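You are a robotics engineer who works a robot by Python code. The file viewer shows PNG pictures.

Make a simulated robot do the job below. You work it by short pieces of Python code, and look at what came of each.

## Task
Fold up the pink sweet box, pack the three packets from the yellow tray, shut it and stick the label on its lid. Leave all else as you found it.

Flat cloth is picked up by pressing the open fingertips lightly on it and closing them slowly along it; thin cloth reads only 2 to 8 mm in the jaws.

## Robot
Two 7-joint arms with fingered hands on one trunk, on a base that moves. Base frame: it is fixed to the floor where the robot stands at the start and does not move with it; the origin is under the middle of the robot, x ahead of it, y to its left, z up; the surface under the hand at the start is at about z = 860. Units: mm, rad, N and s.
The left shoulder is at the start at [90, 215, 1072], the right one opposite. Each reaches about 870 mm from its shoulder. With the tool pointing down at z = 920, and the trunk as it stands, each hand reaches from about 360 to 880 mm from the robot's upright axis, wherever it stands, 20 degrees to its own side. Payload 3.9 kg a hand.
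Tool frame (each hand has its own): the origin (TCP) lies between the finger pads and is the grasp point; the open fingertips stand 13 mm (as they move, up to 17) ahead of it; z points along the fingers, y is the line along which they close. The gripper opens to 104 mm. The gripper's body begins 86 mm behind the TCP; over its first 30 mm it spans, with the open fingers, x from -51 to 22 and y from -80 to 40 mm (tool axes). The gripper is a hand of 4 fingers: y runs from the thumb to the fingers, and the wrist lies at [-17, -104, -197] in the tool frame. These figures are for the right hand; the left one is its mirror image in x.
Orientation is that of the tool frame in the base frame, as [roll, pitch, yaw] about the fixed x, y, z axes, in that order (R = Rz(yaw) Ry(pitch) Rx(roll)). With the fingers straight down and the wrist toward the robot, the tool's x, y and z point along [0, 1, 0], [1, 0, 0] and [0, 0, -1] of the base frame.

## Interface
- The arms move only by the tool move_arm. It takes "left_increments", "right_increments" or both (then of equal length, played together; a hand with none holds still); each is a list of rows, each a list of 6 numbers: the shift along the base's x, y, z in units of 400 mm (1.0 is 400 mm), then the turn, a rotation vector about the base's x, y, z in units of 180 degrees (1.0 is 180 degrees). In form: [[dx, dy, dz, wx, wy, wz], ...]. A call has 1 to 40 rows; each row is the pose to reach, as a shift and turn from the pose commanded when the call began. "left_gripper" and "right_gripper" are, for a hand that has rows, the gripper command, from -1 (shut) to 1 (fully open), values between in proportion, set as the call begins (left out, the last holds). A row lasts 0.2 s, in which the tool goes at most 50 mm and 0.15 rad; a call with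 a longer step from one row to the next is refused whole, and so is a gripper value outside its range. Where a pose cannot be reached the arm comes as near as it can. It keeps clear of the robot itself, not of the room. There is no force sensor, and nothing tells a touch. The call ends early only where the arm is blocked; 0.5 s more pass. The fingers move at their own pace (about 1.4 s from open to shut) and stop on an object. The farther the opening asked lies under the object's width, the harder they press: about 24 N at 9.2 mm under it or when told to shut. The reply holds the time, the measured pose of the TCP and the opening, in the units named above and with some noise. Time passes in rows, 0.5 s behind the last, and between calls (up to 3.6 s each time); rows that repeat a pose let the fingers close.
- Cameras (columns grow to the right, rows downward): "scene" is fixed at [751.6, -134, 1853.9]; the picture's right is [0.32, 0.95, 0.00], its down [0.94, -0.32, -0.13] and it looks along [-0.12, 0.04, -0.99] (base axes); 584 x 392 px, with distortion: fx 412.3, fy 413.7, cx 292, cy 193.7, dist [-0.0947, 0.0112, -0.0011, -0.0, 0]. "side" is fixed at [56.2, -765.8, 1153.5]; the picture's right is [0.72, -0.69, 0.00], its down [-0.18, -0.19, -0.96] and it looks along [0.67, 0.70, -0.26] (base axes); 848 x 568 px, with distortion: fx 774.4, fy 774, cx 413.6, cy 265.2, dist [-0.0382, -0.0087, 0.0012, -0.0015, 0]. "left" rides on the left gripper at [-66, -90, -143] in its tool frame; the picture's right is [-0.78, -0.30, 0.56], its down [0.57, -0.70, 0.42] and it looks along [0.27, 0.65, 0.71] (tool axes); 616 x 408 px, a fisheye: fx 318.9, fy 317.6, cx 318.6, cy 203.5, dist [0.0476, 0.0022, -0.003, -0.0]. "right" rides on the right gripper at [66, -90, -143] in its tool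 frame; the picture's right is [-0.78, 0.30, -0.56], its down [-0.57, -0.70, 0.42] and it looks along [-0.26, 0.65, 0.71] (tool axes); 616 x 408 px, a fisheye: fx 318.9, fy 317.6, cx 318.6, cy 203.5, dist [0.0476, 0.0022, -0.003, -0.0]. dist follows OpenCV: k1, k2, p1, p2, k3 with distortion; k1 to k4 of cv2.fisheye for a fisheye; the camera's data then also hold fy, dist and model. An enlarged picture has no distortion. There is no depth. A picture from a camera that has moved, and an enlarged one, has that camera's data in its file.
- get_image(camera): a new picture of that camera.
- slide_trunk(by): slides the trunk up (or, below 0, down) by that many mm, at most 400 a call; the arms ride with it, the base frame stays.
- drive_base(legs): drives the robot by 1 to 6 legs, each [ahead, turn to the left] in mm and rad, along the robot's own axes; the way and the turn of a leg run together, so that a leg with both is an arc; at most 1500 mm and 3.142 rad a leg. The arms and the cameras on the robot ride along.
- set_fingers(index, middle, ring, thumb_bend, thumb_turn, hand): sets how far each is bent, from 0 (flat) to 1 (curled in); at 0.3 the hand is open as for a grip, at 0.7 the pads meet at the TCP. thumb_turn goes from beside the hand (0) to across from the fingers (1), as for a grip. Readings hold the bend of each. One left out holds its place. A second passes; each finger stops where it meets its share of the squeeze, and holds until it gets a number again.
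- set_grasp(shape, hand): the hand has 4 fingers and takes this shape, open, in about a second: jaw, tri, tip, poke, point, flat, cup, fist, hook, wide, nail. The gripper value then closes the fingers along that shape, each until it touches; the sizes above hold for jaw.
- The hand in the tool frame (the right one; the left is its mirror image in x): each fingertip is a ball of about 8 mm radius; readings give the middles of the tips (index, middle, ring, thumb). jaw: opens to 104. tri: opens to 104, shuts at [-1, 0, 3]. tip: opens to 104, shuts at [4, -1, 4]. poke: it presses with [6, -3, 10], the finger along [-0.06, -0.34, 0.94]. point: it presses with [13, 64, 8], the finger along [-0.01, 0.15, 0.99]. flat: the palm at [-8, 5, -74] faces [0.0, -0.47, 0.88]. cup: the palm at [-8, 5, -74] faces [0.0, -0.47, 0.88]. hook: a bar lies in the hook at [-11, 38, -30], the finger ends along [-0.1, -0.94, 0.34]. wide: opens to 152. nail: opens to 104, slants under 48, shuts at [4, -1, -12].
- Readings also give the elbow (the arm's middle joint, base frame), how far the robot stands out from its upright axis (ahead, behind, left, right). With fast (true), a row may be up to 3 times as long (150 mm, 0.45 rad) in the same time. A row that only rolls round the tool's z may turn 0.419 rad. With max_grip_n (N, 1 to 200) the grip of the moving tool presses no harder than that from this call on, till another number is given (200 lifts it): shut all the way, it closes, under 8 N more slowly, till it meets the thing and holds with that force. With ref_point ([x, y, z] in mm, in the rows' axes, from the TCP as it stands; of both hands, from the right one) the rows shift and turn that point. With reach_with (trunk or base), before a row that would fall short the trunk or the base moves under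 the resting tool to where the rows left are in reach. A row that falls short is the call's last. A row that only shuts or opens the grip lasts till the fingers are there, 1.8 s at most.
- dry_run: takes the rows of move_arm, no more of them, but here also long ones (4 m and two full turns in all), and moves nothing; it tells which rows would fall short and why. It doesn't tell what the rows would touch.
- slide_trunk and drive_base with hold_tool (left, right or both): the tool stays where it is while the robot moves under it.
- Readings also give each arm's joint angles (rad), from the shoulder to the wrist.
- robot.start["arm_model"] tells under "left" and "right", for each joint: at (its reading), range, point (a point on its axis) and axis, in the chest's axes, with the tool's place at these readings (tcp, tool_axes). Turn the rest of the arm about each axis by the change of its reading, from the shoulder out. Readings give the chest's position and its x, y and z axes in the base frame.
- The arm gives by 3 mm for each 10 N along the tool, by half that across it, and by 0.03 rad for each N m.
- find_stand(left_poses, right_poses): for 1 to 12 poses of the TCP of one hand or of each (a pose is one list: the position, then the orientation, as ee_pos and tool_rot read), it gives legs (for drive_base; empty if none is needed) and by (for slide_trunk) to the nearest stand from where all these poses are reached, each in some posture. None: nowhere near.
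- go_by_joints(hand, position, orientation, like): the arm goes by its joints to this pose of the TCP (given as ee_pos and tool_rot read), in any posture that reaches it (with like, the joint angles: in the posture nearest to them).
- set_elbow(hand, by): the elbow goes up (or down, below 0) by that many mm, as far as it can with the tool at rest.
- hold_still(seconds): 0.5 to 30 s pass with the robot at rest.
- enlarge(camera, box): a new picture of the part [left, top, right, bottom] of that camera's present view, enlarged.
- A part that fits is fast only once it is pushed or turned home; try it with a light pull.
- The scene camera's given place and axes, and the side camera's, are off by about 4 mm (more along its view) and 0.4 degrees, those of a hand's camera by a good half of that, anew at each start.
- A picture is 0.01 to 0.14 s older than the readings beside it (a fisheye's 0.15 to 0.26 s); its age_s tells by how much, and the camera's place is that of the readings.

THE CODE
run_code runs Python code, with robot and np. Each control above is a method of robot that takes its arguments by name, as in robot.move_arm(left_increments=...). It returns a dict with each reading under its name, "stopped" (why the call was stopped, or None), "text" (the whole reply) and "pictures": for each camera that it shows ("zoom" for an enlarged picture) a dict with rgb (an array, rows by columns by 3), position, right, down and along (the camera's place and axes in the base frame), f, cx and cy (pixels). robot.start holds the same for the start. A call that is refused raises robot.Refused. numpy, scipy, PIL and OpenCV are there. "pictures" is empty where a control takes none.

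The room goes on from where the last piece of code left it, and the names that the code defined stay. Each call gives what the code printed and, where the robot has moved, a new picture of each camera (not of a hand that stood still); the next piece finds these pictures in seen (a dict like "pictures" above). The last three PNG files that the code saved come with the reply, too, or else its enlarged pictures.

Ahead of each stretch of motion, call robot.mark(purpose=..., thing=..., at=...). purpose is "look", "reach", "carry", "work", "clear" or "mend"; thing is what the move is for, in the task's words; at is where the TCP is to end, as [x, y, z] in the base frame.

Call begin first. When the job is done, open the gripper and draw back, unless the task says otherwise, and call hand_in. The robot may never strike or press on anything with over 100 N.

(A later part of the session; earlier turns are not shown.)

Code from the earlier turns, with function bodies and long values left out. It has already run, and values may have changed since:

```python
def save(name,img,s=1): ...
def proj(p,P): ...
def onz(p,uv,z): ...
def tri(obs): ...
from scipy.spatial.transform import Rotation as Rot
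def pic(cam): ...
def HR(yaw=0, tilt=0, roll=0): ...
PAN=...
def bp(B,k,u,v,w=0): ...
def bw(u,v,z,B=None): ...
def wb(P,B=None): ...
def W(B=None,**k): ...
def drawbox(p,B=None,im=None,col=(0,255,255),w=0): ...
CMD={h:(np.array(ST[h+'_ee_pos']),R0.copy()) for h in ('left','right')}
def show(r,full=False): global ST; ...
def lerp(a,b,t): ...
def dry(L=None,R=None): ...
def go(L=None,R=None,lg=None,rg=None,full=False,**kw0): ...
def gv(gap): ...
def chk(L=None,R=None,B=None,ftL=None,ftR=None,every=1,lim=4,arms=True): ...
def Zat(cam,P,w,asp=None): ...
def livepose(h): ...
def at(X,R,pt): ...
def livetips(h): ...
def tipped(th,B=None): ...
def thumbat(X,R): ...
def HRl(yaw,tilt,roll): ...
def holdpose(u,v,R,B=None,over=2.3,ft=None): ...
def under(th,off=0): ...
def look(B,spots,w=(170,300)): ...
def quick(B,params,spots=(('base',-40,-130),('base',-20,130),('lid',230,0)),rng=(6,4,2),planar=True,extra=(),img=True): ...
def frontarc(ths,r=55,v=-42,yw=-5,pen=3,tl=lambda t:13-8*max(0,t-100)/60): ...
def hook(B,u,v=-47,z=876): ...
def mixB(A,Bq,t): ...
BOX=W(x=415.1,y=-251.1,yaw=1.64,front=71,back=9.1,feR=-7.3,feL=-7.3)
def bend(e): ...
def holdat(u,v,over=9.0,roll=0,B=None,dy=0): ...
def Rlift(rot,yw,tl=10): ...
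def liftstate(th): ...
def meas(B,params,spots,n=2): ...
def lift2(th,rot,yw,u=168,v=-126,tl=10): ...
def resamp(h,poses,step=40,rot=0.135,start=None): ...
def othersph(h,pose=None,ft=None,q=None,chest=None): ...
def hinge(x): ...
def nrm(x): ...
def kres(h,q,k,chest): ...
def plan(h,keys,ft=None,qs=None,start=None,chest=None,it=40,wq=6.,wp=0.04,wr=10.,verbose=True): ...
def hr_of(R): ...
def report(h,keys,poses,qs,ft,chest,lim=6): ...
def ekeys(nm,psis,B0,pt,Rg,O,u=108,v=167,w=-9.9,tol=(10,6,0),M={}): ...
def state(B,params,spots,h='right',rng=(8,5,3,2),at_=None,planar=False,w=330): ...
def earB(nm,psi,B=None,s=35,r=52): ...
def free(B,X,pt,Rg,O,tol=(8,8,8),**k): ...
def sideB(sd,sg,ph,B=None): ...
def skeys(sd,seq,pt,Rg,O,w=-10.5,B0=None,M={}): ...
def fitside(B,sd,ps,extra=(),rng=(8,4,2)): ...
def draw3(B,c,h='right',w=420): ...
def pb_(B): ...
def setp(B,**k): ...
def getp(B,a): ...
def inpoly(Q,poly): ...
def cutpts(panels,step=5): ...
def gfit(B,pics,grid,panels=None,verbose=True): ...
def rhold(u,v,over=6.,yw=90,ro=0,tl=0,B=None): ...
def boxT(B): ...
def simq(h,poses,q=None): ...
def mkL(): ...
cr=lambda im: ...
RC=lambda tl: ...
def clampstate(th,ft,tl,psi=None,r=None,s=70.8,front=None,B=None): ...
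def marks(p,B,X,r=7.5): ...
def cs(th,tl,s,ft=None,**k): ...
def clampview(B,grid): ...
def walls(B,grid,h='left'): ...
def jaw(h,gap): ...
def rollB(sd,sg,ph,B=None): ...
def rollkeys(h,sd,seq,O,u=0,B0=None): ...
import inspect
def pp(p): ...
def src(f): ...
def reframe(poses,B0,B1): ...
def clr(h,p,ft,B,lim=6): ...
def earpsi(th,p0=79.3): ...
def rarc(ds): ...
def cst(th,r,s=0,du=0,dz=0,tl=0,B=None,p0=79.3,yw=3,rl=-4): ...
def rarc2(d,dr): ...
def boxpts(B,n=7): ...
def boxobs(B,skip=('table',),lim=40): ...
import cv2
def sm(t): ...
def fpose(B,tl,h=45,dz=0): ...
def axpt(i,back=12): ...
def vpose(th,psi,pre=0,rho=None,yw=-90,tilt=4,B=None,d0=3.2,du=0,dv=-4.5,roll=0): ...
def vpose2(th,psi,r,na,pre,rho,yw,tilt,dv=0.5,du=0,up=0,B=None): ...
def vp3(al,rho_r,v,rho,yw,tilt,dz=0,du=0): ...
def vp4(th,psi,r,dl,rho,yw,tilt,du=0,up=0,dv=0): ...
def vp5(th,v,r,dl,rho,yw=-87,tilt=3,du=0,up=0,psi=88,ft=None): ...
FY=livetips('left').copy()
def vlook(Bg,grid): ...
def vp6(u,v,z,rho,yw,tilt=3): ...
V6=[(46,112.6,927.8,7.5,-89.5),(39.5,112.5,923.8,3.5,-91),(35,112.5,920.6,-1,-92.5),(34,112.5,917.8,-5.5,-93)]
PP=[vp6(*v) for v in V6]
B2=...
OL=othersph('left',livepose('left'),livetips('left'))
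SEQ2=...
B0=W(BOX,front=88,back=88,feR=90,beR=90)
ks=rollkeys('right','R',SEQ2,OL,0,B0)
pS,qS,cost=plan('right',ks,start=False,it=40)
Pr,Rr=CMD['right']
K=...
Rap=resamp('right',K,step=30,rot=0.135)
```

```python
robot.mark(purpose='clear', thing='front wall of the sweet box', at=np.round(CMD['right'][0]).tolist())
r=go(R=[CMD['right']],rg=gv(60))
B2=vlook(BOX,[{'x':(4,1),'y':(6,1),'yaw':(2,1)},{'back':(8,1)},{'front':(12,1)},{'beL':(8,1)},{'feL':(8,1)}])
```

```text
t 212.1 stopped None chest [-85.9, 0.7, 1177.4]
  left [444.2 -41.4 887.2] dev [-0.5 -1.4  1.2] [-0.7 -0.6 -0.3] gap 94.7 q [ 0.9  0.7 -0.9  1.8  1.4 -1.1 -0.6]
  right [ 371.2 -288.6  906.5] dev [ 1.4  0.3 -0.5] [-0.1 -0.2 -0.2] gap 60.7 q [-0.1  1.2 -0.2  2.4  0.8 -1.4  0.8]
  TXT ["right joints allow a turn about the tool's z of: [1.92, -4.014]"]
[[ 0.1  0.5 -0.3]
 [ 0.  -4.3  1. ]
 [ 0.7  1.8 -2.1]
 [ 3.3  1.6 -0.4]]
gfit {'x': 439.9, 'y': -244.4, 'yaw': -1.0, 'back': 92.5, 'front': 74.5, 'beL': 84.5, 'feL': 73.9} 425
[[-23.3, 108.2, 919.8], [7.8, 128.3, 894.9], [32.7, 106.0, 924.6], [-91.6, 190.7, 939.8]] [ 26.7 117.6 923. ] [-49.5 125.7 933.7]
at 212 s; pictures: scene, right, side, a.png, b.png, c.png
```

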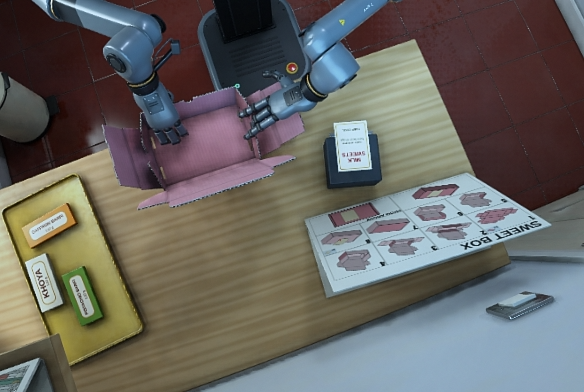

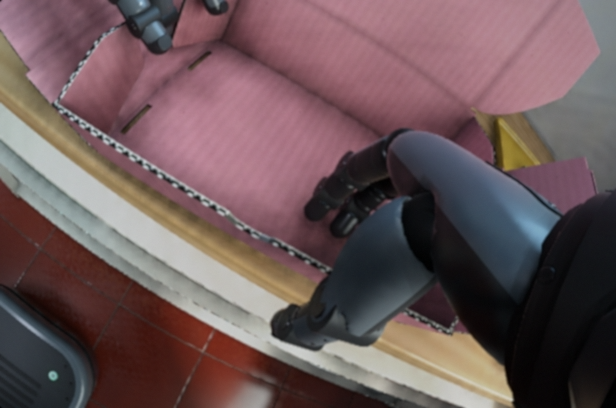

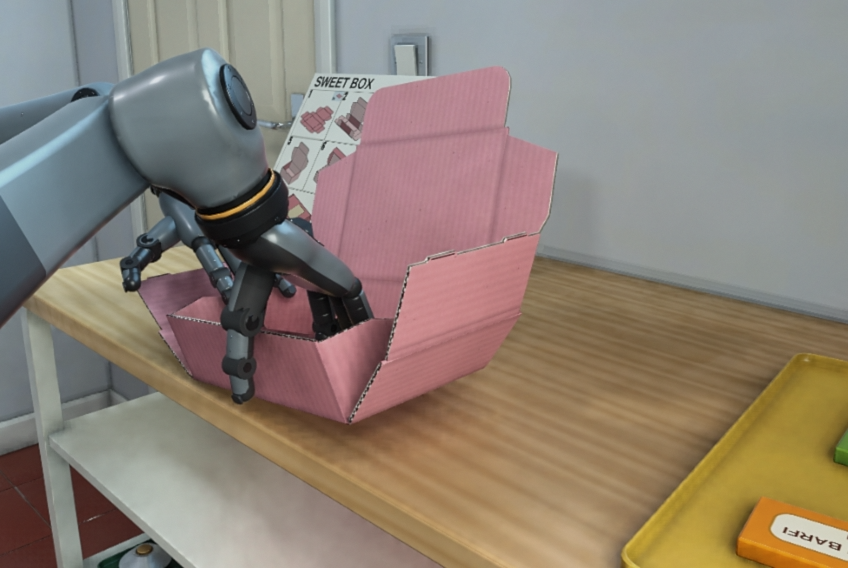

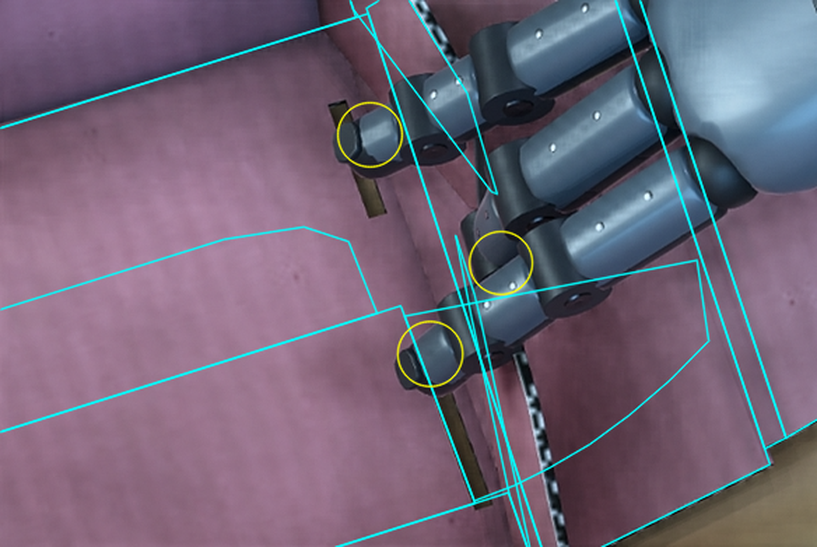

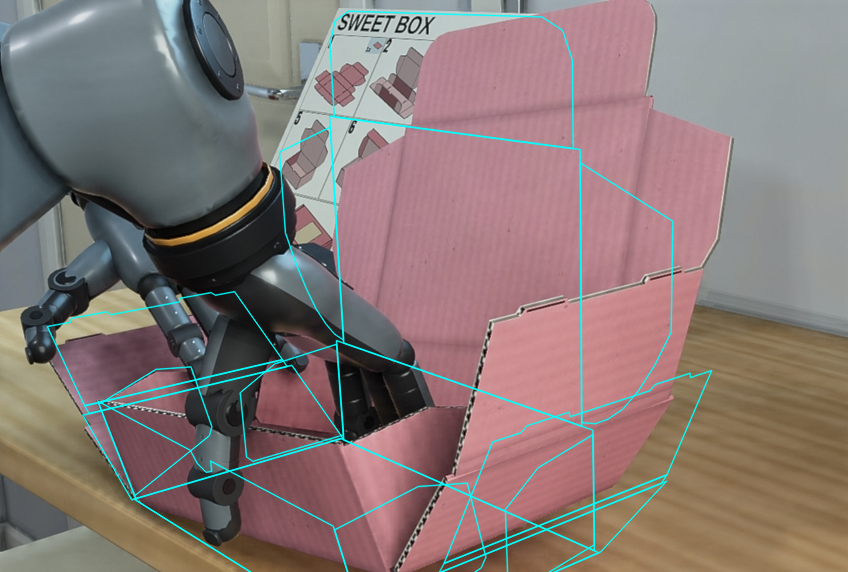

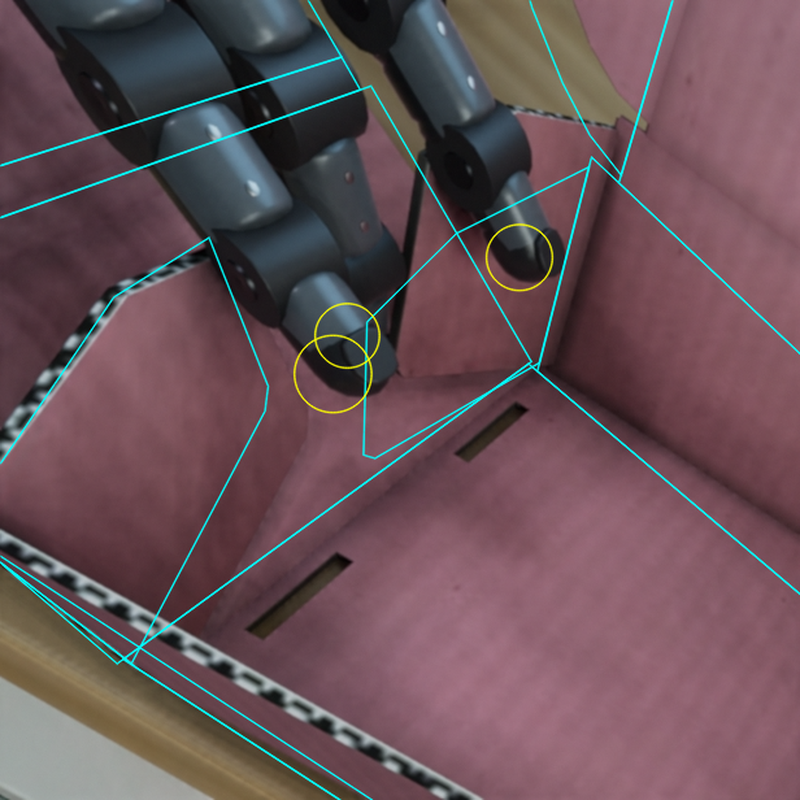

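```python
Pl,Rl=CMD['left']
L1=[(Pl+np.array([0,d*0.15,d]),Rl) for d in (5,11,19,30,46,68)]
L2=resamp('left',[(np.array([447,-62,992.]),HR(-66,1,-1)),(np.array([455,-112,1012.]),HR(-22,-3,-10))],step=30,rot=0.14,start=L1[-1])
Bs_=W(BOX,x=440,y=-243,back=45,front=66,sideL=42,feL=72,beL=70)
chk(L=L2,B=Bs_,ftL=livetips('left'),ftR=jaw('right',60),lim=10)
dry(L=L1+L2)
robot.mark(purpose='mend', thing='sweet box', at=np.round(L2[-1][0]).tolist())
r=go(L=L1+L2)
r=robot.set_grasp(shape='wide',hand='left'); show(r); print(livetips('left'))
zs=Zat('scene',np.array([520,-250,900.]),260); zd=Zat('side',np.array([490,-250,930.]),480); pr=pic('right'); pl=pic('left')
B2=gfit(Bs_,[zs,zd,pr,pl],[{'x':(12,2),'y':(12,2),'yaw':(6,1.5)},{'back':(8,2),'lid':(2,1)},{'front':(8,2)},{'sideR':(6,2),'phiR':(6,2)},{'sideL':(10,2)},{'beL':(14,2)},{'feL':(14,2)},{'beR':(10,2)},{'feR':(10,2)}])
save('a.png',drawbox(zs,B2),1.6); save('b.png',drawbox(zd,B2)); save('c.png',drawbox(pr,B2),1.4)
```

```text
0  |L  |R thumb/front:-2 thumbtip/front:3 
1  |L  |R thumb/front:-2 thumbtip/front:3 
2  |L  |R thumb/front:-2 thumbtip/front:3 
3  |L  |R thumb/front:-2 thumbtip/front:3 
4  |L  |R thumb/front:-2 thumbtip/front:3 
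5  |L  |R thumb/front:-2 thumbtip/front:3 
6  |L  |R thumb/front:-2 thumbtip/front:3 
7  |L  |R thumb/front:-2 thumbtip/front:3 
8  |L  |R thumb/front:-2 thumbtip/front:3 
q end [ 1.1  0.4 -0.9  1.9  0.8 -1.5  1.1] [-0.1  1.2 -0.2  2.4  0.8 -1.4  0.8]
DRY ['every row is in reach']
t 215.7 stopped None chest [-85.7, -0.3, 1176.2]
  left [ 453.9 -111.8 1013.6] dev [-1.1  0.2  1.6] [-0.3 -0.   0.1] gap 94.2 q [ 1.1  0.5 -0.9  1.9  0.8 -1.5  1.1]
  right [ 370.6 -288.7  907. ] dev [0.8 0.2 0. ] [-0.1 -0.1 -0.2] gap 60.8 q [-0.1  1.2 -0.2  2.4  0.8 -1.4  0.8]
  TXT ["left joints allow a turn about the tool's z of: [2.443, -2.269]"]
t 216.6 stopped None chest [-85.6, -0.6, 1176.2]
  left [ 454.  -111.9 1013.6] dev [-1.   0.1  1.6] [-0.2 -0.1 -0.1] gap 142.3 q [ 1.1  0.5 -0.9  1.9  0.8 -1.5  1.1]
  right [ 370.7 -288.8  906.8] dev [ 0.9  0.1 -0.2] [-0.1 -0.1 -0.2] gap 60.8 q [-0.1  1.2 -0.2  2.4  0.8 -1.4  0.8]
[[-15.3  83.  -14.9]
 [ 10.   83.  -13.3]
 [ 36.2  84.3 -17. ]
 [ -4.1 -83.  -12.1]]
gfit {'x': 429.1, 'y': -251.3, 'yaw': 6.1, 'back': 45.4, 'lid': -3.3, 'front': 68.3, 'sideR': 46.8, 'phiR': 16.7, 'sideL': 38.7, 'beL': 78.7, 'feL': 86.9, 'beR': 81.1, 'feR': 72.2} 358
at 217 s; pictures: scene, left, side, a.png, b.png, c.png
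```

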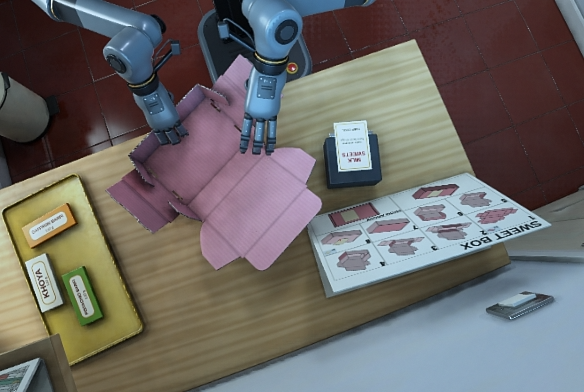

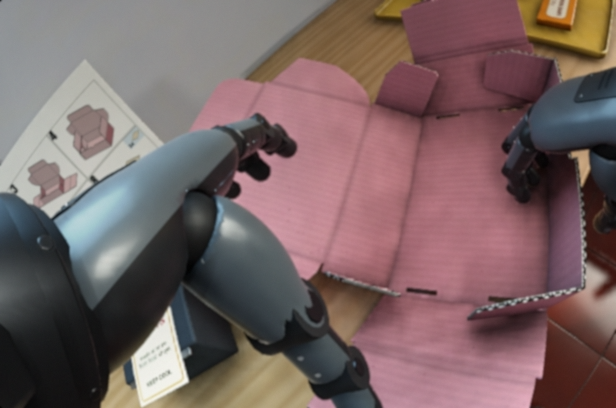

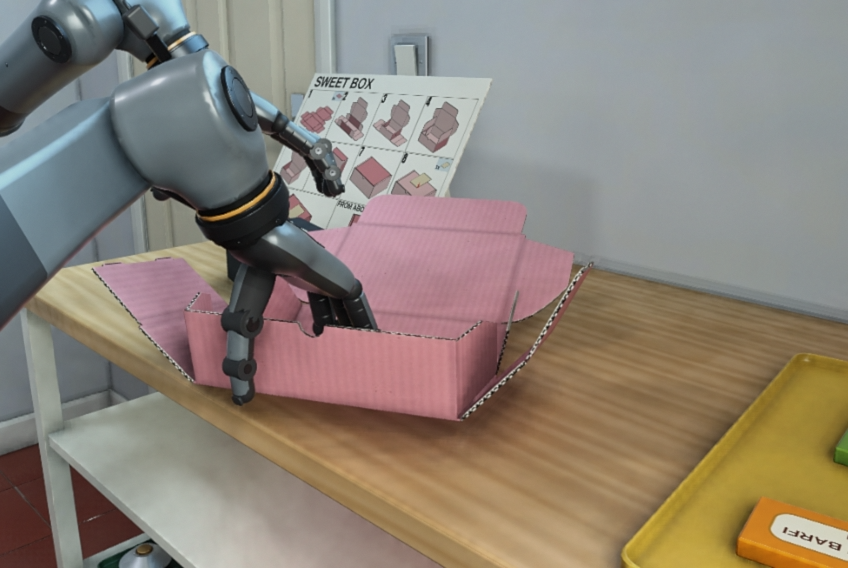

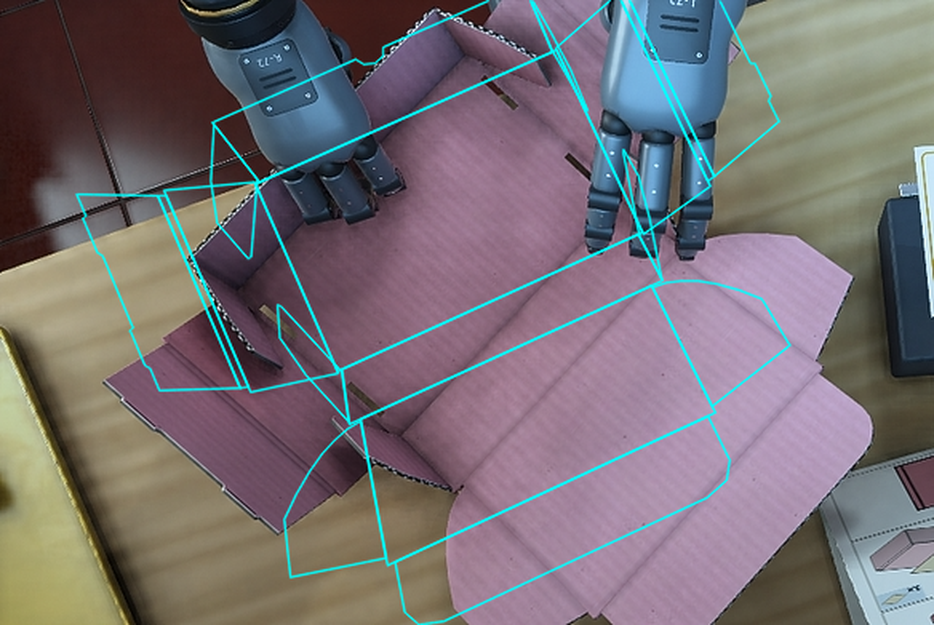

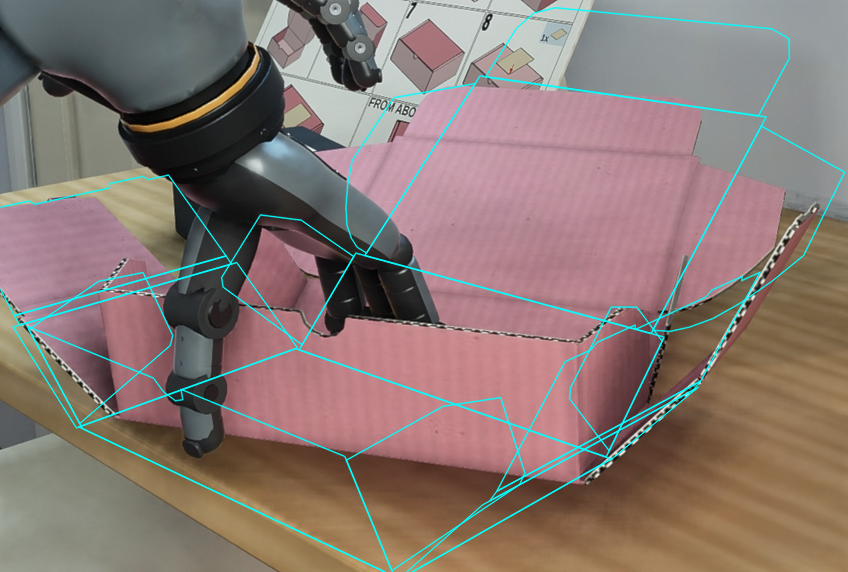

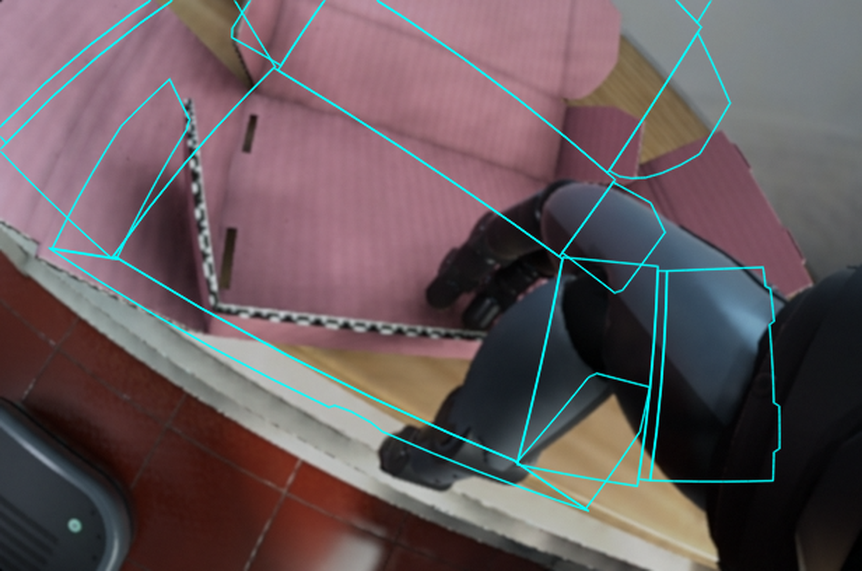

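```python
if 'boxT0' not in globals(): boxT0=boxT
def boxT(B=None):
    B=B or BOX
    T=boxT0(B)
    pt,rl=B.get('pitch',0),B.get('roll',0)
    if not pt and not rl: return T
    a=np.radians(B['yaw']); eu=np.array([np.cos(a),np.sin(a),0]); ev=np.array([-np.sin(a),np.cos(a),0])
    o=np.array([B['x'],B['y'],B['z']])+74*eu+116.5*ev*(1 if rl>=0 else -1)
    Q=Rot.from_rotvec(ev*np.radians(pt)).as_matrix()@Rot.from_rotvec(-eu*np.radians(rl)).as_matrix()
    return {k:(Q@R,o+Q@(t-o)) for k,(R,t) in T.items()}
# corners by triangulation
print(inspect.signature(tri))
a=onz(zs,(470/1.6,58/1.6),861.5); b=onz(zs,(620/1.6,205/1.6),861.5); c=onz(zs,(400/1.6,435/1.6),861.5); d=onz(zs,(245/1.6,290/1.6),861.5)
print(a,b,c,d)
for ps_,pd_ in (((192,258),(578,343)),((437,12),(104,290)),((245,290),(583,483))):
    print(tri([zs,zd],[(ps_[0]/1.6,ps_[1]/1.6),pd_]) if True else '')
```

```text
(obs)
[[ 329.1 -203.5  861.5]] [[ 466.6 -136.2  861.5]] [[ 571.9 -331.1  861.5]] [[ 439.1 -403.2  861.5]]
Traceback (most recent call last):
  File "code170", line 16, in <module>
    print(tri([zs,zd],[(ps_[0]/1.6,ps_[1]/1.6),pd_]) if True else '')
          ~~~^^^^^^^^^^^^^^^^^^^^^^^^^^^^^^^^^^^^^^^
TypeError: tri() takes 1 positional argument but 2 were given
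at 217 s; pictures: none, as the robot has not moved
```

```python
from scipy.optimize import least_squares
def cfit(B,obs,params):
    def mk(x):
        Bn=dict(B); Bn.update({k:float(v) for k,v in zip(params,x)}); return Bn
    def res(x):
        Bn=mk(x); T=boxT(Bn); out=[]
        for p,k,uv,px in obs:
            X=T[k][0]@np.array([uv[0],uv[1],0])+T[k][1]
            out+=list(np.ravel(proj(p,X))-np.array(px))
        return out
    s=least_squares(res,[B.get(k,0.) for k in params],loss='soft_l1',f_scale=2.)
    print('rms',np.sqrt(np.mean(np.square(s.fun))).round(2),{k:round(v,1) for k,v in zip(params,s.x.tolist())})
    return mk(s.x)
S=lambda x,y:(x/1.6,y/1.6)
obs=[(zs,'front',(-142,-113.3),S(190,258)),(zs,'front',(-142,113.3),S(437,10)),(zs,'base',(-74,113.3),S(468,58)),(zs,'base',(74,-113.3),S(400,437)),(zs,'back',(143,-113.3),S(458,492)),(zs,'wingL',(260,164.2),S(853,277)),(zs,'wingL',(206.5,164.2),S(803,236)),(zs,'inR',(-68.3,-257.5),S(104,383)),(zs,'inR',(68.3,-257.5),S(277,532)),
(zd,'front',(-142,-113.3),(578,343)),(zd,'front',(-142,113.3),(104,290)),(zd,'base',(-74,-114),(584,483)),(zd,'base',(-74,114),(115,416)),(zd,'wingR',(260,-164.2),(785,190))]
Bc=cfit(W(BOX,x=452,y=-268,yaw=26,back=35,front=70,pitch=5,roll=0.1,lid=0),obs,['x','y','yaw','pitch','roll','front','back','sideR'])
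B2=gfit(Bc,[zs,zd],[{'x':(3,1),'y':(3,1),'yaw':(1.5,.5)},{'back':(4,1),'lid':(2,1)},{'front':(4,1)},{'sideR':(6,2),'phiR':(6,2)},{'sideL':(10,2)},{'beL':(14,2)},{'feL':(14,2)},{'beR':(10,2)},{'feR':(14,2)}])
P,R=livepose('right'); X=[P+R@t for t in livetips('right')]
T=boxT(B2)['front']; print([(T[0].T@(x-T[1])).round(1).tolist() for x in X])
print(clr('right',(P,R),livetips('right'),B2), boxobs(B2))
save('a.png',drawbox(zs,B2),1.6); save('b.png',drawbox(zd,B2)); save('c.png',drawbox(pl,B2),1.4)
```

```text
rms 1.73 {'x': 455.2, 'y': -268.0, 'yaw': 29.0, 'pitch': 4.9, 'roll': 3.3, 'front': 73.7, 'back': 36.6, 'sideR': 48.8}
gfit {'x': 455.1, 'y': -267.8, 'yaw': 28.9, 'back': 37.0, 'lid': -1.1, 'front': 73.5, 'sideR': 48.8, 'phiR': 15.0, 'sideL': 37.1, 'beL': 76.2, 'feL': 72.6, 'beR': 76.5, 'feR': 71.9} 754
[[-81.1, 14.5, 24.6], [-82.2, -4.3, 15.2], [-86.4, -24.0, 5.8], [-102.1, 42.4, -43.8]]
ringtip/front:-3 ring/front:-0 middletip/base:3 ringtip/base:4 indextip/base:5 wingL/block:31 tuck/card:38
at 217 s; pictures: scene, side, a.png, b.png, c.png
```

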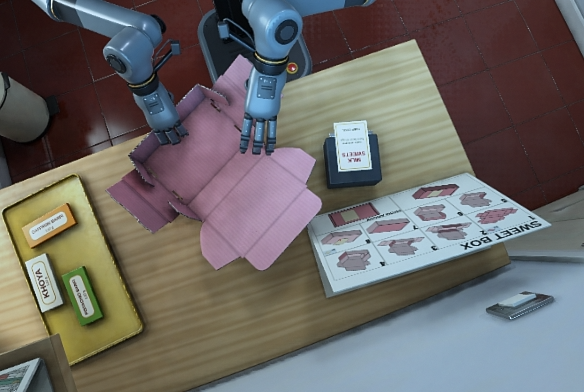

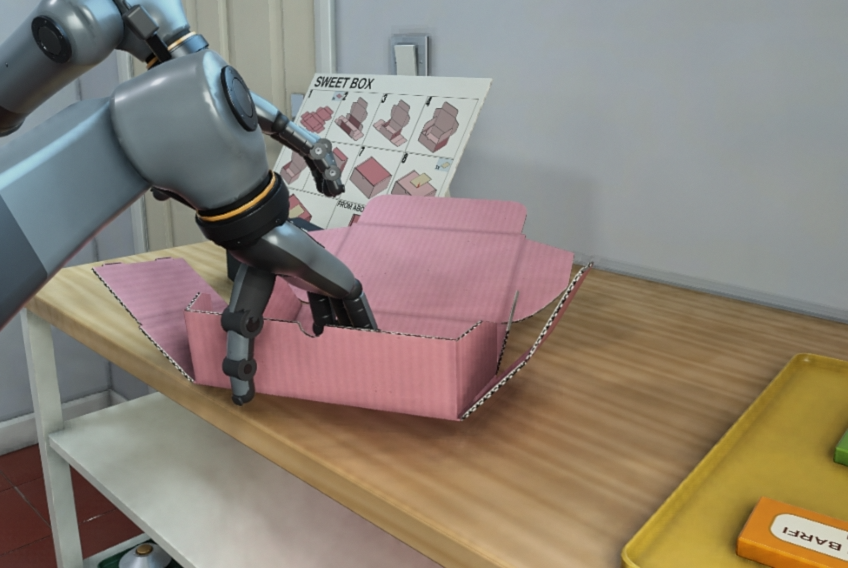

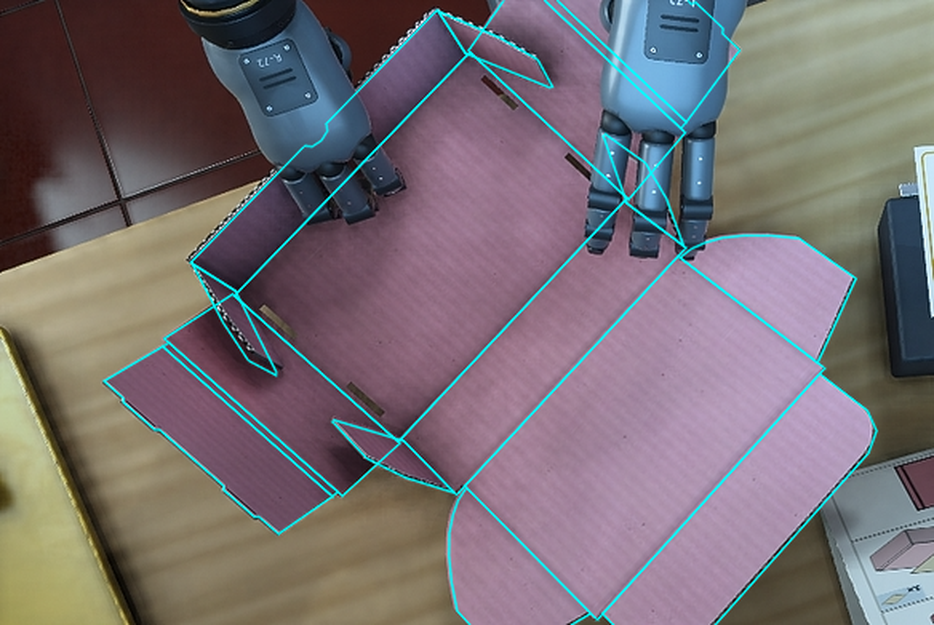

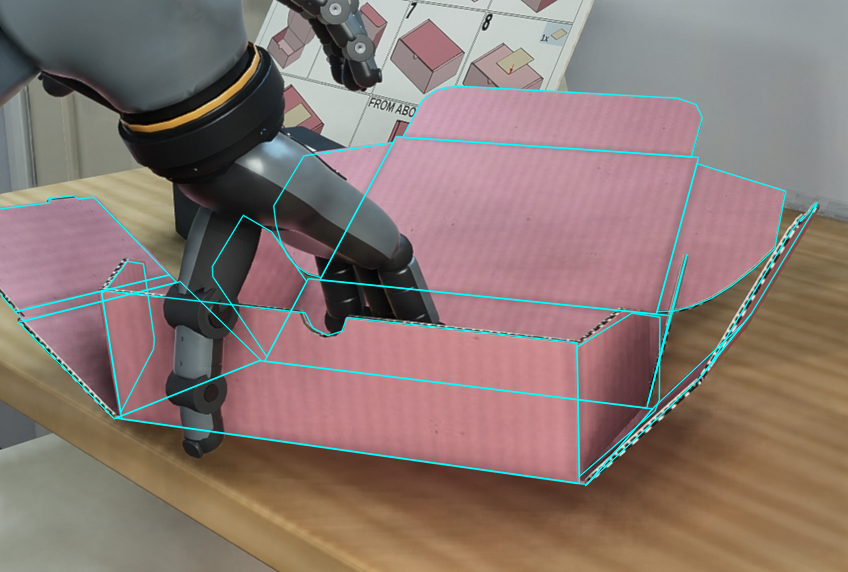

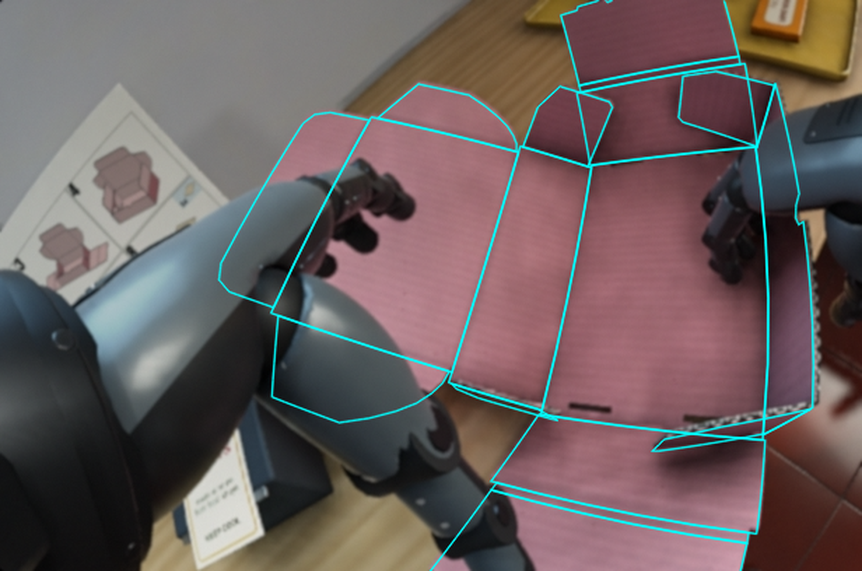

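```python
Bt=B2
Bf=W(Bt,pitch=0,roll=0,x=454,y=-268,front=69,back=39)
tgt=at(bp(Bf,'front',-74-46,-45,0),HR(29,12,0),np.array([0,0,3.]))
Rp=resamp('right',[lerp(CMD['right'],tgt,0.3),tgt],step=14,rot=0.1)
for p in Rp: print(pp(p),'|',clr('right',p,jaw('right',60),Bt,8),'|',clr('right',p,jaw('right',60),Bf,8))
```

```text
([373.6, -297.8, 907.0], [4.0, -6.0, 1.0]) | ringtip/front:-1 ring/front:2 middletip/base:5 ringtip/base:7 indextip/base:7 | 
([377.3, -306.8, 907.1], [9.0, -3.0, 1.0]) | ringtip/front:1 ring/front:4 middletip/base:7 | 
([381.1, -315.7, 907.1], [13.0, 0.0, 1.0]) | ringtip/front:4 ring/front:6 | 
([384.8, -324.6, 907.2], [17.0, 3.0, 1.0]) | ringtip/front:6 | 
([388.5, -333.6, 907.3], [21.0, 6.0, 1.0]) | ringtip/front:8 | 
([392.3, -342.5, 907.3], [25.0, 9.0, 1.0]) |  | 
([396.0, -351.5, 907.4], [29.0, 12.0, 0.0]) | index/front:7 |
at 217 s; pictures: none, as the robot has not moved
```

```python
Pr,Rr=CMD['right']
k1=(Pr+np.array([6,2,2.]),HR(5,-7,0)); k2=(Pr+np.array([12,-4,3.]),HR(11,-4,0))
tgt=at(bp(Bf,'front',-74-46,-62,0),HR(29,12,0),np.array([0,0,3.]))
Rp=[k1,k2]+resamp('right',[tgt],step=22,rot=0.1,start=k2)
for p in Rp: print(pp(p),'|',clr('right',p,jaw('right',60),Bt,8),'|',clr('right',p,jaw('right',60),Bf,8))
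robot.mark(purpose='mend', thing='sweet box, by its front wall', at=np.round(tgt[0]).tolist())
r=go(R=Rp)
zs=Zat('scene',np.array([520,-250,900.]),260); zd=Zat('side',np.array([490,-250,930.]),480); pr=pic('right'); pl=pic('left')
B2=gfit(Bf,[zs,zd,pl],[{'x':(8,2),'y':(8,2),'yaw':(4.5,1.5)},{'back':(6,2),'lid':(2,1)},{'front':(8,2)},{'sideR':(6,2),'phiR':(6,2)},{'sideL':(10,2)},{'beL':(10,2)},{'feL':(10,2)},{'beR':(10,2)},{'feR':(10,2)}])
save('a.png',drawbox(zs,B2),1.6); save('b.png',drawbox(zd,B2))
```

```text
([375.8, -286.9, 909.0], [5.0, -7.0, 0.0]) | ringtip/front:6 middletip/base:7 | thumb/front:5
([381.8, -292.9, 910.0], [11.0, -4.0, 0.0]) |  | thumb/front:5
([386.3, -307.6, 909.5], [15.0, -1.0, 0.0]) |  | 
([390.8, -322.3, 908.9], [18.0, 2.0, 1.0]) |  | 
([395.3, -337.0, 908.4], [22.0, 6.0, 1.0]) |  | 
([399.8, -351.6, 907.9], [25.0, 9.0, 0.0]) |  | 
([404.2, -366.3, 907.4], [29.0, 12.0, 0.0]) | index/front:7 | 
t 219.4 stopped None chest [-85.1, -0.7, 1178.0]
  left [ 454.  -112.  1013.5] dev [-1.   0.   1.5] [-0.1 -0.1  0.2] gap 151.5 q [ 1.1  0.5 -0.9  1.9  0.8 -1.5  1.1]
  right [ 404.8 -366.5  906.6] dev [ 0.6 -0.2 -0.8] [ 0.2 -0.  -0.3] gap 60.8 q [-0.4  1.1  0.2  2.2  1.3 -0.8 -0.2]
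  TXT ["right joints allow a turn about the tool's z of: [1.92, -3.142]"]
gfit {'x': 458.1, 'y': -264.7, 'yaw': 27.0, 'back': 33.0, 'lid': 1.9, 'front': 68.3, 'sideR': 55.7, 'phiR': 8.5, 'sideL': 38.4, 'beL': 75.9, 'feL': 83.9, 'beR': 75.9, 'feR': 71.4} 555
at 219 s; pictures: scene, right, side, a.png, b.png
```

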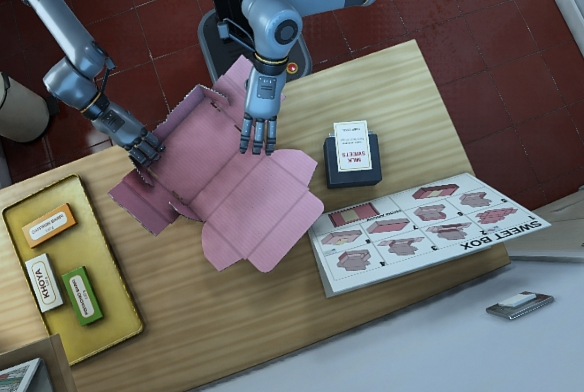

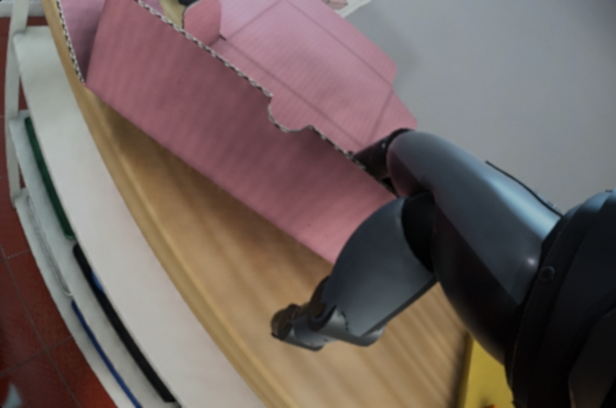

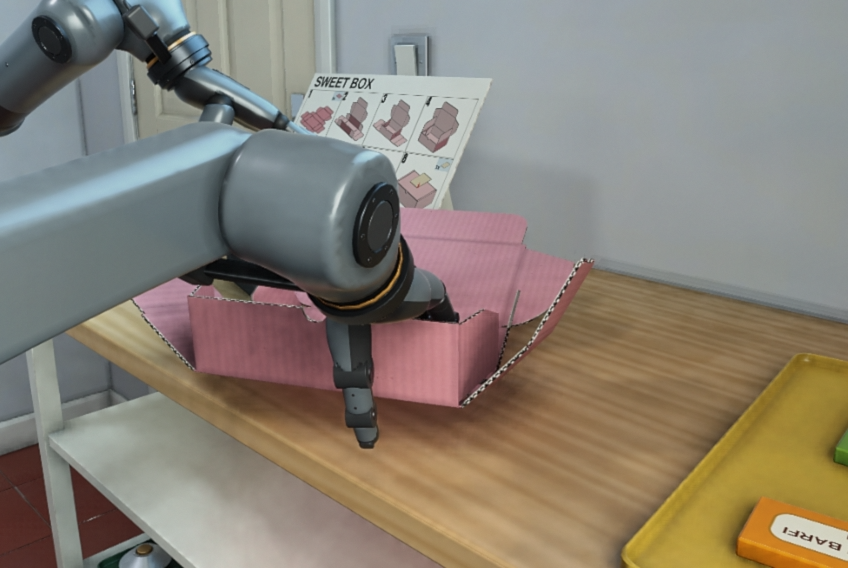

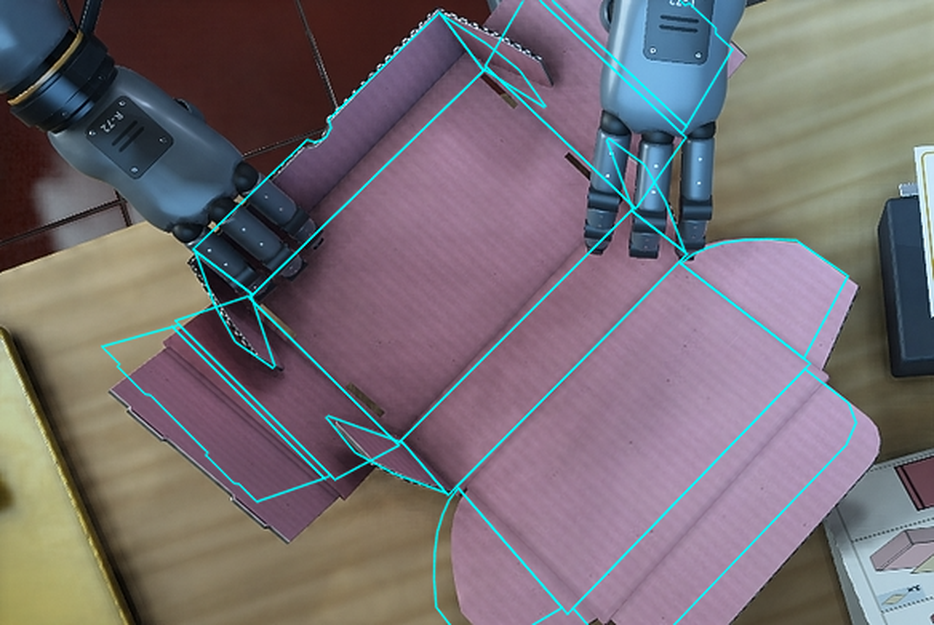

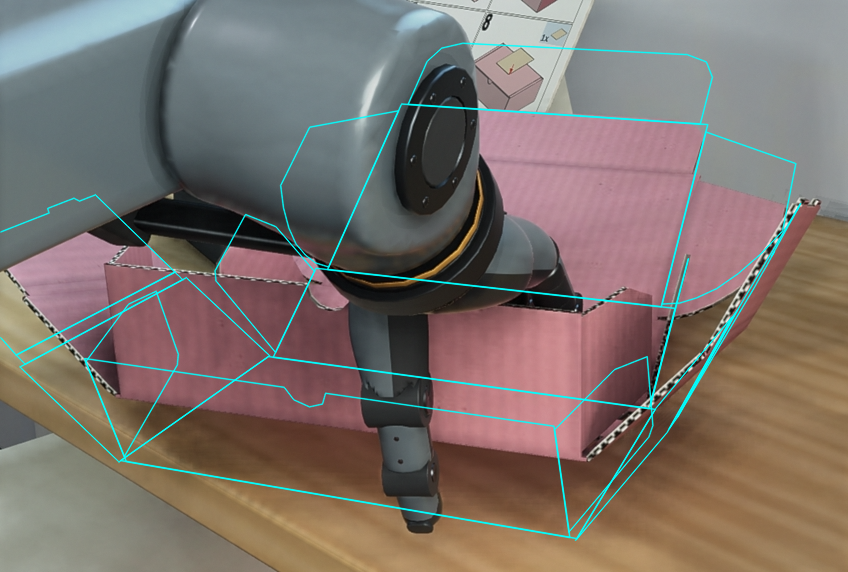

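```python
obs=[(zs,'front',(-142,-113.3),S(190,260)),(zs,'front',(-142,113.3),S(440,10)),(zs,'base',(-74,113.3),S(468,56)),(zs,'base',(74,-113.3),S(402,438)),(zs,'back',(143,-113.3),S(461,494)),(zs,'wingL',(260,164.2),S(858,285)),(zs,'wingL',(206.5,164.2),S(806,241)),(zs,'inR',(-68.3,-257.5),S(109,392)),(zs,'inR',(68.3,-257.5),S(288,543)),
(zd,'front',(-142,-113.3),(580,314)),(zd,'front',(-142,113.3),(106,264)),(zd,'base',(-74,-114),(586,460)),(zd,'base',(-74,114),(118,397))]
Bc=cfit(W(Bt),obs,['x','y','yaw','pitch','roll','front','back','sideR'])
B2=gfit(Bc,[zs,zd],[{'x':(3,1),'y':(3,1),'yaw':(1.5,.5)},{'pitch':(2,1),'roll':(3,1)},{'back':(4,1),'lid':(2,1)},{'front':(4,1)},{'sideR':(6,2),'phiR':(6,2)},{'sideL':(10,2)}])
P,R=livepose('right'); X=[P+R@t for t in livetips('right')]
T=boxT(B2)['front']; print([(T[0].T@(x-T[1])).round(1).tolist() for x in X])
print(clr('right',(P,R),livetips('right'),B2), boxobs(B2))
print([bp(B2,'base',u,v,0).round(1).tolist() for u in(-74,74) for v in (-116,116)], bp(B2,'tuck',350,0,0))
def com(B):
    T=boxT(B); m=0; s=np.zeros(3)
    for k,(par,o,ax,poly) in PAN.items():
        M=cv2.moments(np.array(poly,np.float32)); a=abs(M['m00']); c=np.array([M['m10']/M['m00'],M['m01']/M['m00'],0])
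        s+=a*(T[k][0]@c+T[k][1]); m+=a
    return s/m,m
print(wb(com(B2)[0],W(B2,pitch=0,roll=0)), wb(com(W(B2,pitch=0,roll=0))[0],B2), com(B2)[1])
save('a.png',drawbox(zs,B2),1.6); save('b.png',drawbox(zd,B2))
```

```text
rms 1.46 {'x': 455.5, 'y': -267.4, 'yaw': 29.0, 'pitch': 6.9, 'roll': 4.5, 'front': 72.5, 'back': 38.0, 'sideR': 48.2}
gfit {'x': 454.7, 'y': -267.1, 'yaw': 28.7, 'pitch': 7.2, 'roll': 4.9, 'back': 38.1, 'lid': -1.8, 'front': 68.6, 'sideR': 46.5, 'phiR': 18.5, 'sideL': 36.6} 640
[[-85.2, -52.9, 16.4], [-85.1, -74.0, 17.3], [-88.1, -95.5, 17.2], [-79.2, -63.2, -59.1]]
index/front:-0 ring/front:1 middle/front:4 wingL/block:25 tuck/card:24
[[449.0, -402.0, 899.1], [337.6, -198.5, 899.1], [574.7, -333.2, 862.2], [463.3, -129.7, 862.2]] [ 743.  -108.9  966.9]
[ 78.4   1.8 912.9] [ 54.5   0.9 911.8] 177992.8501663208
at 219 s; pictures: scene, side, a.png, b.png
```

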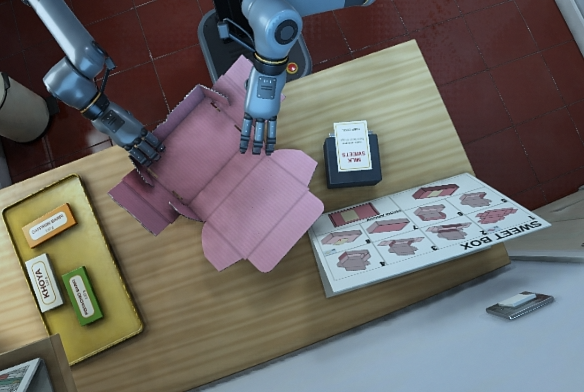

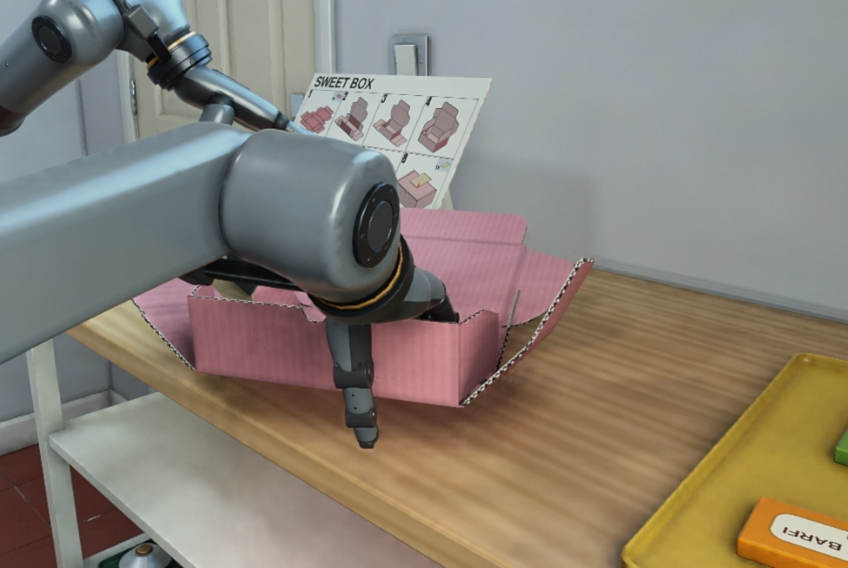

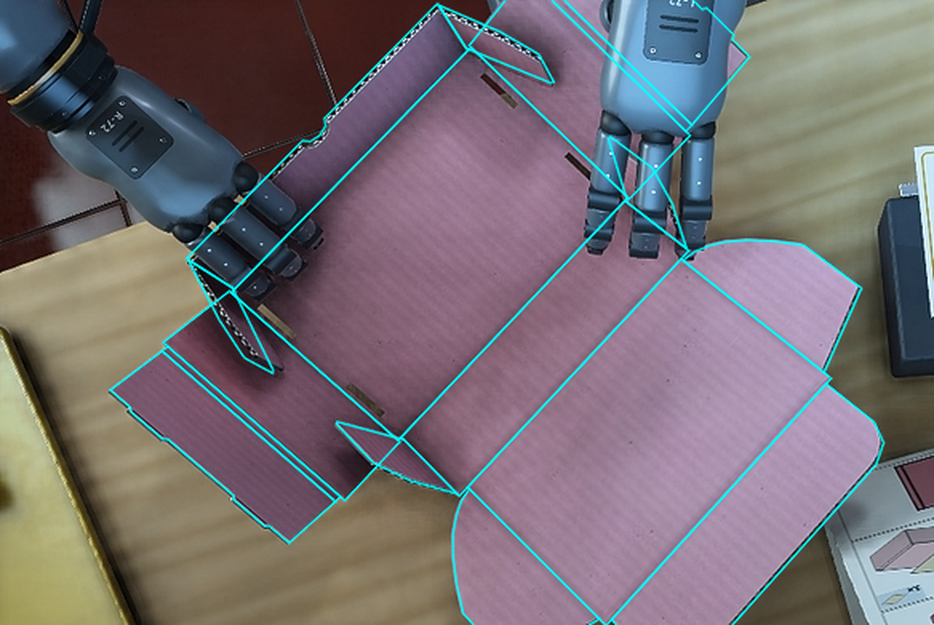

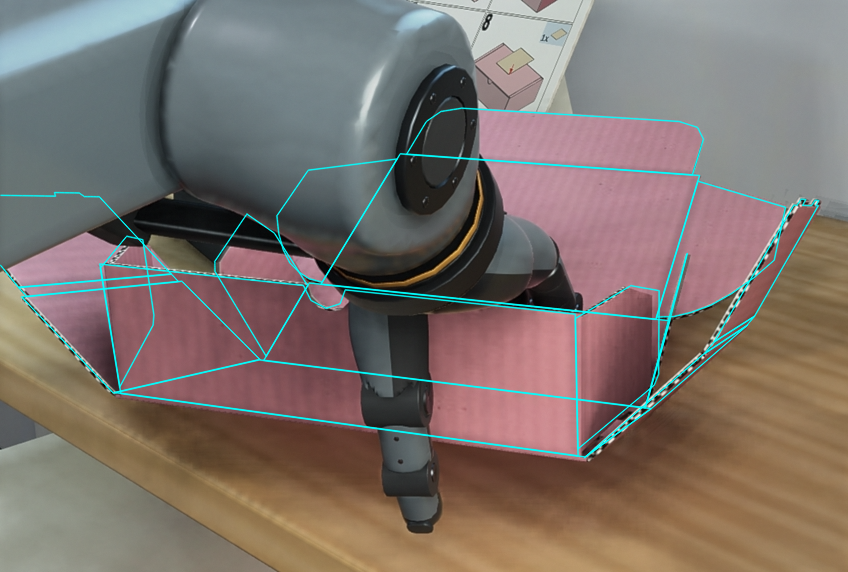

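```python
boxT=boxT0
Bf=W(B2,pitch=0,roll=0,x=454.7,y=-267.1,yaw=28.7,front=68,back=39)
MIDR=jaw('right',60)[1]
Pr,Rr=CMD['right']; X0=Pr+Rr@MIDR; print(wb(X0,Bf))
ks=[(-55,908,9),(-56,897,4),(-57,886,-1),(-57.5,877,-5)]
Rp=[at(bw(u,-73,z,Bf),HR(29,tl,0),MIDR) for u,z,tl in ks]
tgt=at(bp(Bf,'front',-74-45,-66,0),HR(29,12,0),np.array([0,0,3.]))
Rp2=[lerp(Rp[-1],tgt,t) for t in (0.0,0.33,0.66,1)]
for p in Rp+Rp2: print(pp(p),'|',clr('right',p,jaw('right',60),Bf,10))
robot.mark(purpose='mend', thing='sweet box', at=np.round(Rp[-1][0]).tolist())
r=go(R=Rp+Rp2)
zs=Zat('scene',np.array([520,-250,900.]),260); zd=Zat('side',np.array([490,-250,930.]),480); pr=pic('right'); pl=pic('left')
B2=gfit(Bf,[zs,zd,pl],[{'x':(8,2),'y':(8,2),'yaw':(4.5,1.5)},{'back':(6,2),'lid':(2,1)},{'front':(8,2)},{'sideR':(6,2),'phiR':(6,2)},{'sideL':(10,2)},{'beL':(10,2)},{'feL':(10,2)},{'beR':(10,2)},{'feR':(10,2)}])
save('a.png',drawbox(zs,B2),1.6); save('b.png',drawbox(zd,B2))
```

```text
[-53.7 -73.3 910.9]
([402.8, -366.7, 906.5], [29.0, 9.0, 0.0]) | 
([402.0, -367.2, 898.8], [29.0, 4.0, 0.0]) | 
([401.4, -367.5, 891.2], [29.0, -1.0, 0.0]) | 
([401.3, -367.6, 884.8], [29.0, -5.0, 0.0]) | middletip/base:6 indextip/base:7 middletip/table:10 indextip/table:10 ringtip/base:10
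([401.3, -367.6, 884.8], [29.0, -5.0, 0.0]) | middletip/base:6 indextip/base:7 middletip/table:10 indextip/table:10 ringtip/base:10
([402.9, -368.0, 891.9], [29.0, 1.0, 0.0]) | 
([404.5, -368.5, 898.9], [29.0, 6.0, 0.0]) | 
([406.2, -368.9, 906.2], [29.0, 12.0, 0.0]) | 
t 221.4 stopped None chest [-85.6, -0.7, 1178.0]
  left [ 453.5 -112.1 1013.8] dev [-1.5 -0.1  1.8] [-0.1 -0.1 -0.1] gap 151.5 q [ 1.1  0.5 -0.9  1.9  0.8 -1.5  1.1]
  right [ 404.6 -368.2  905.4] dev [-1.6  0.7 -0.8] [ 0.3 -0.1  0.1] gap 60.8 q [-0.3  1.1  0.2  2.2  1.3 -0.8 -0.2]
  TXT ["right joints allow a turn about the tool's z of: [1.92, -3.142]"]
gfit {'x': 454.4, 'y': -267.6, 'yaw': 28.9, 'back': 38.3, 'lid': -1.3, 'front': 70.9, 'sideR': 47.4, 'phiR': 17.3, 'sideL': 44.4, 'beL': 76.6, 'feL': 74.1, 'beR': 76.8, 'feR': 77.1} 1088
at 221 s; pictures: scene, side, a.png, b.png
```

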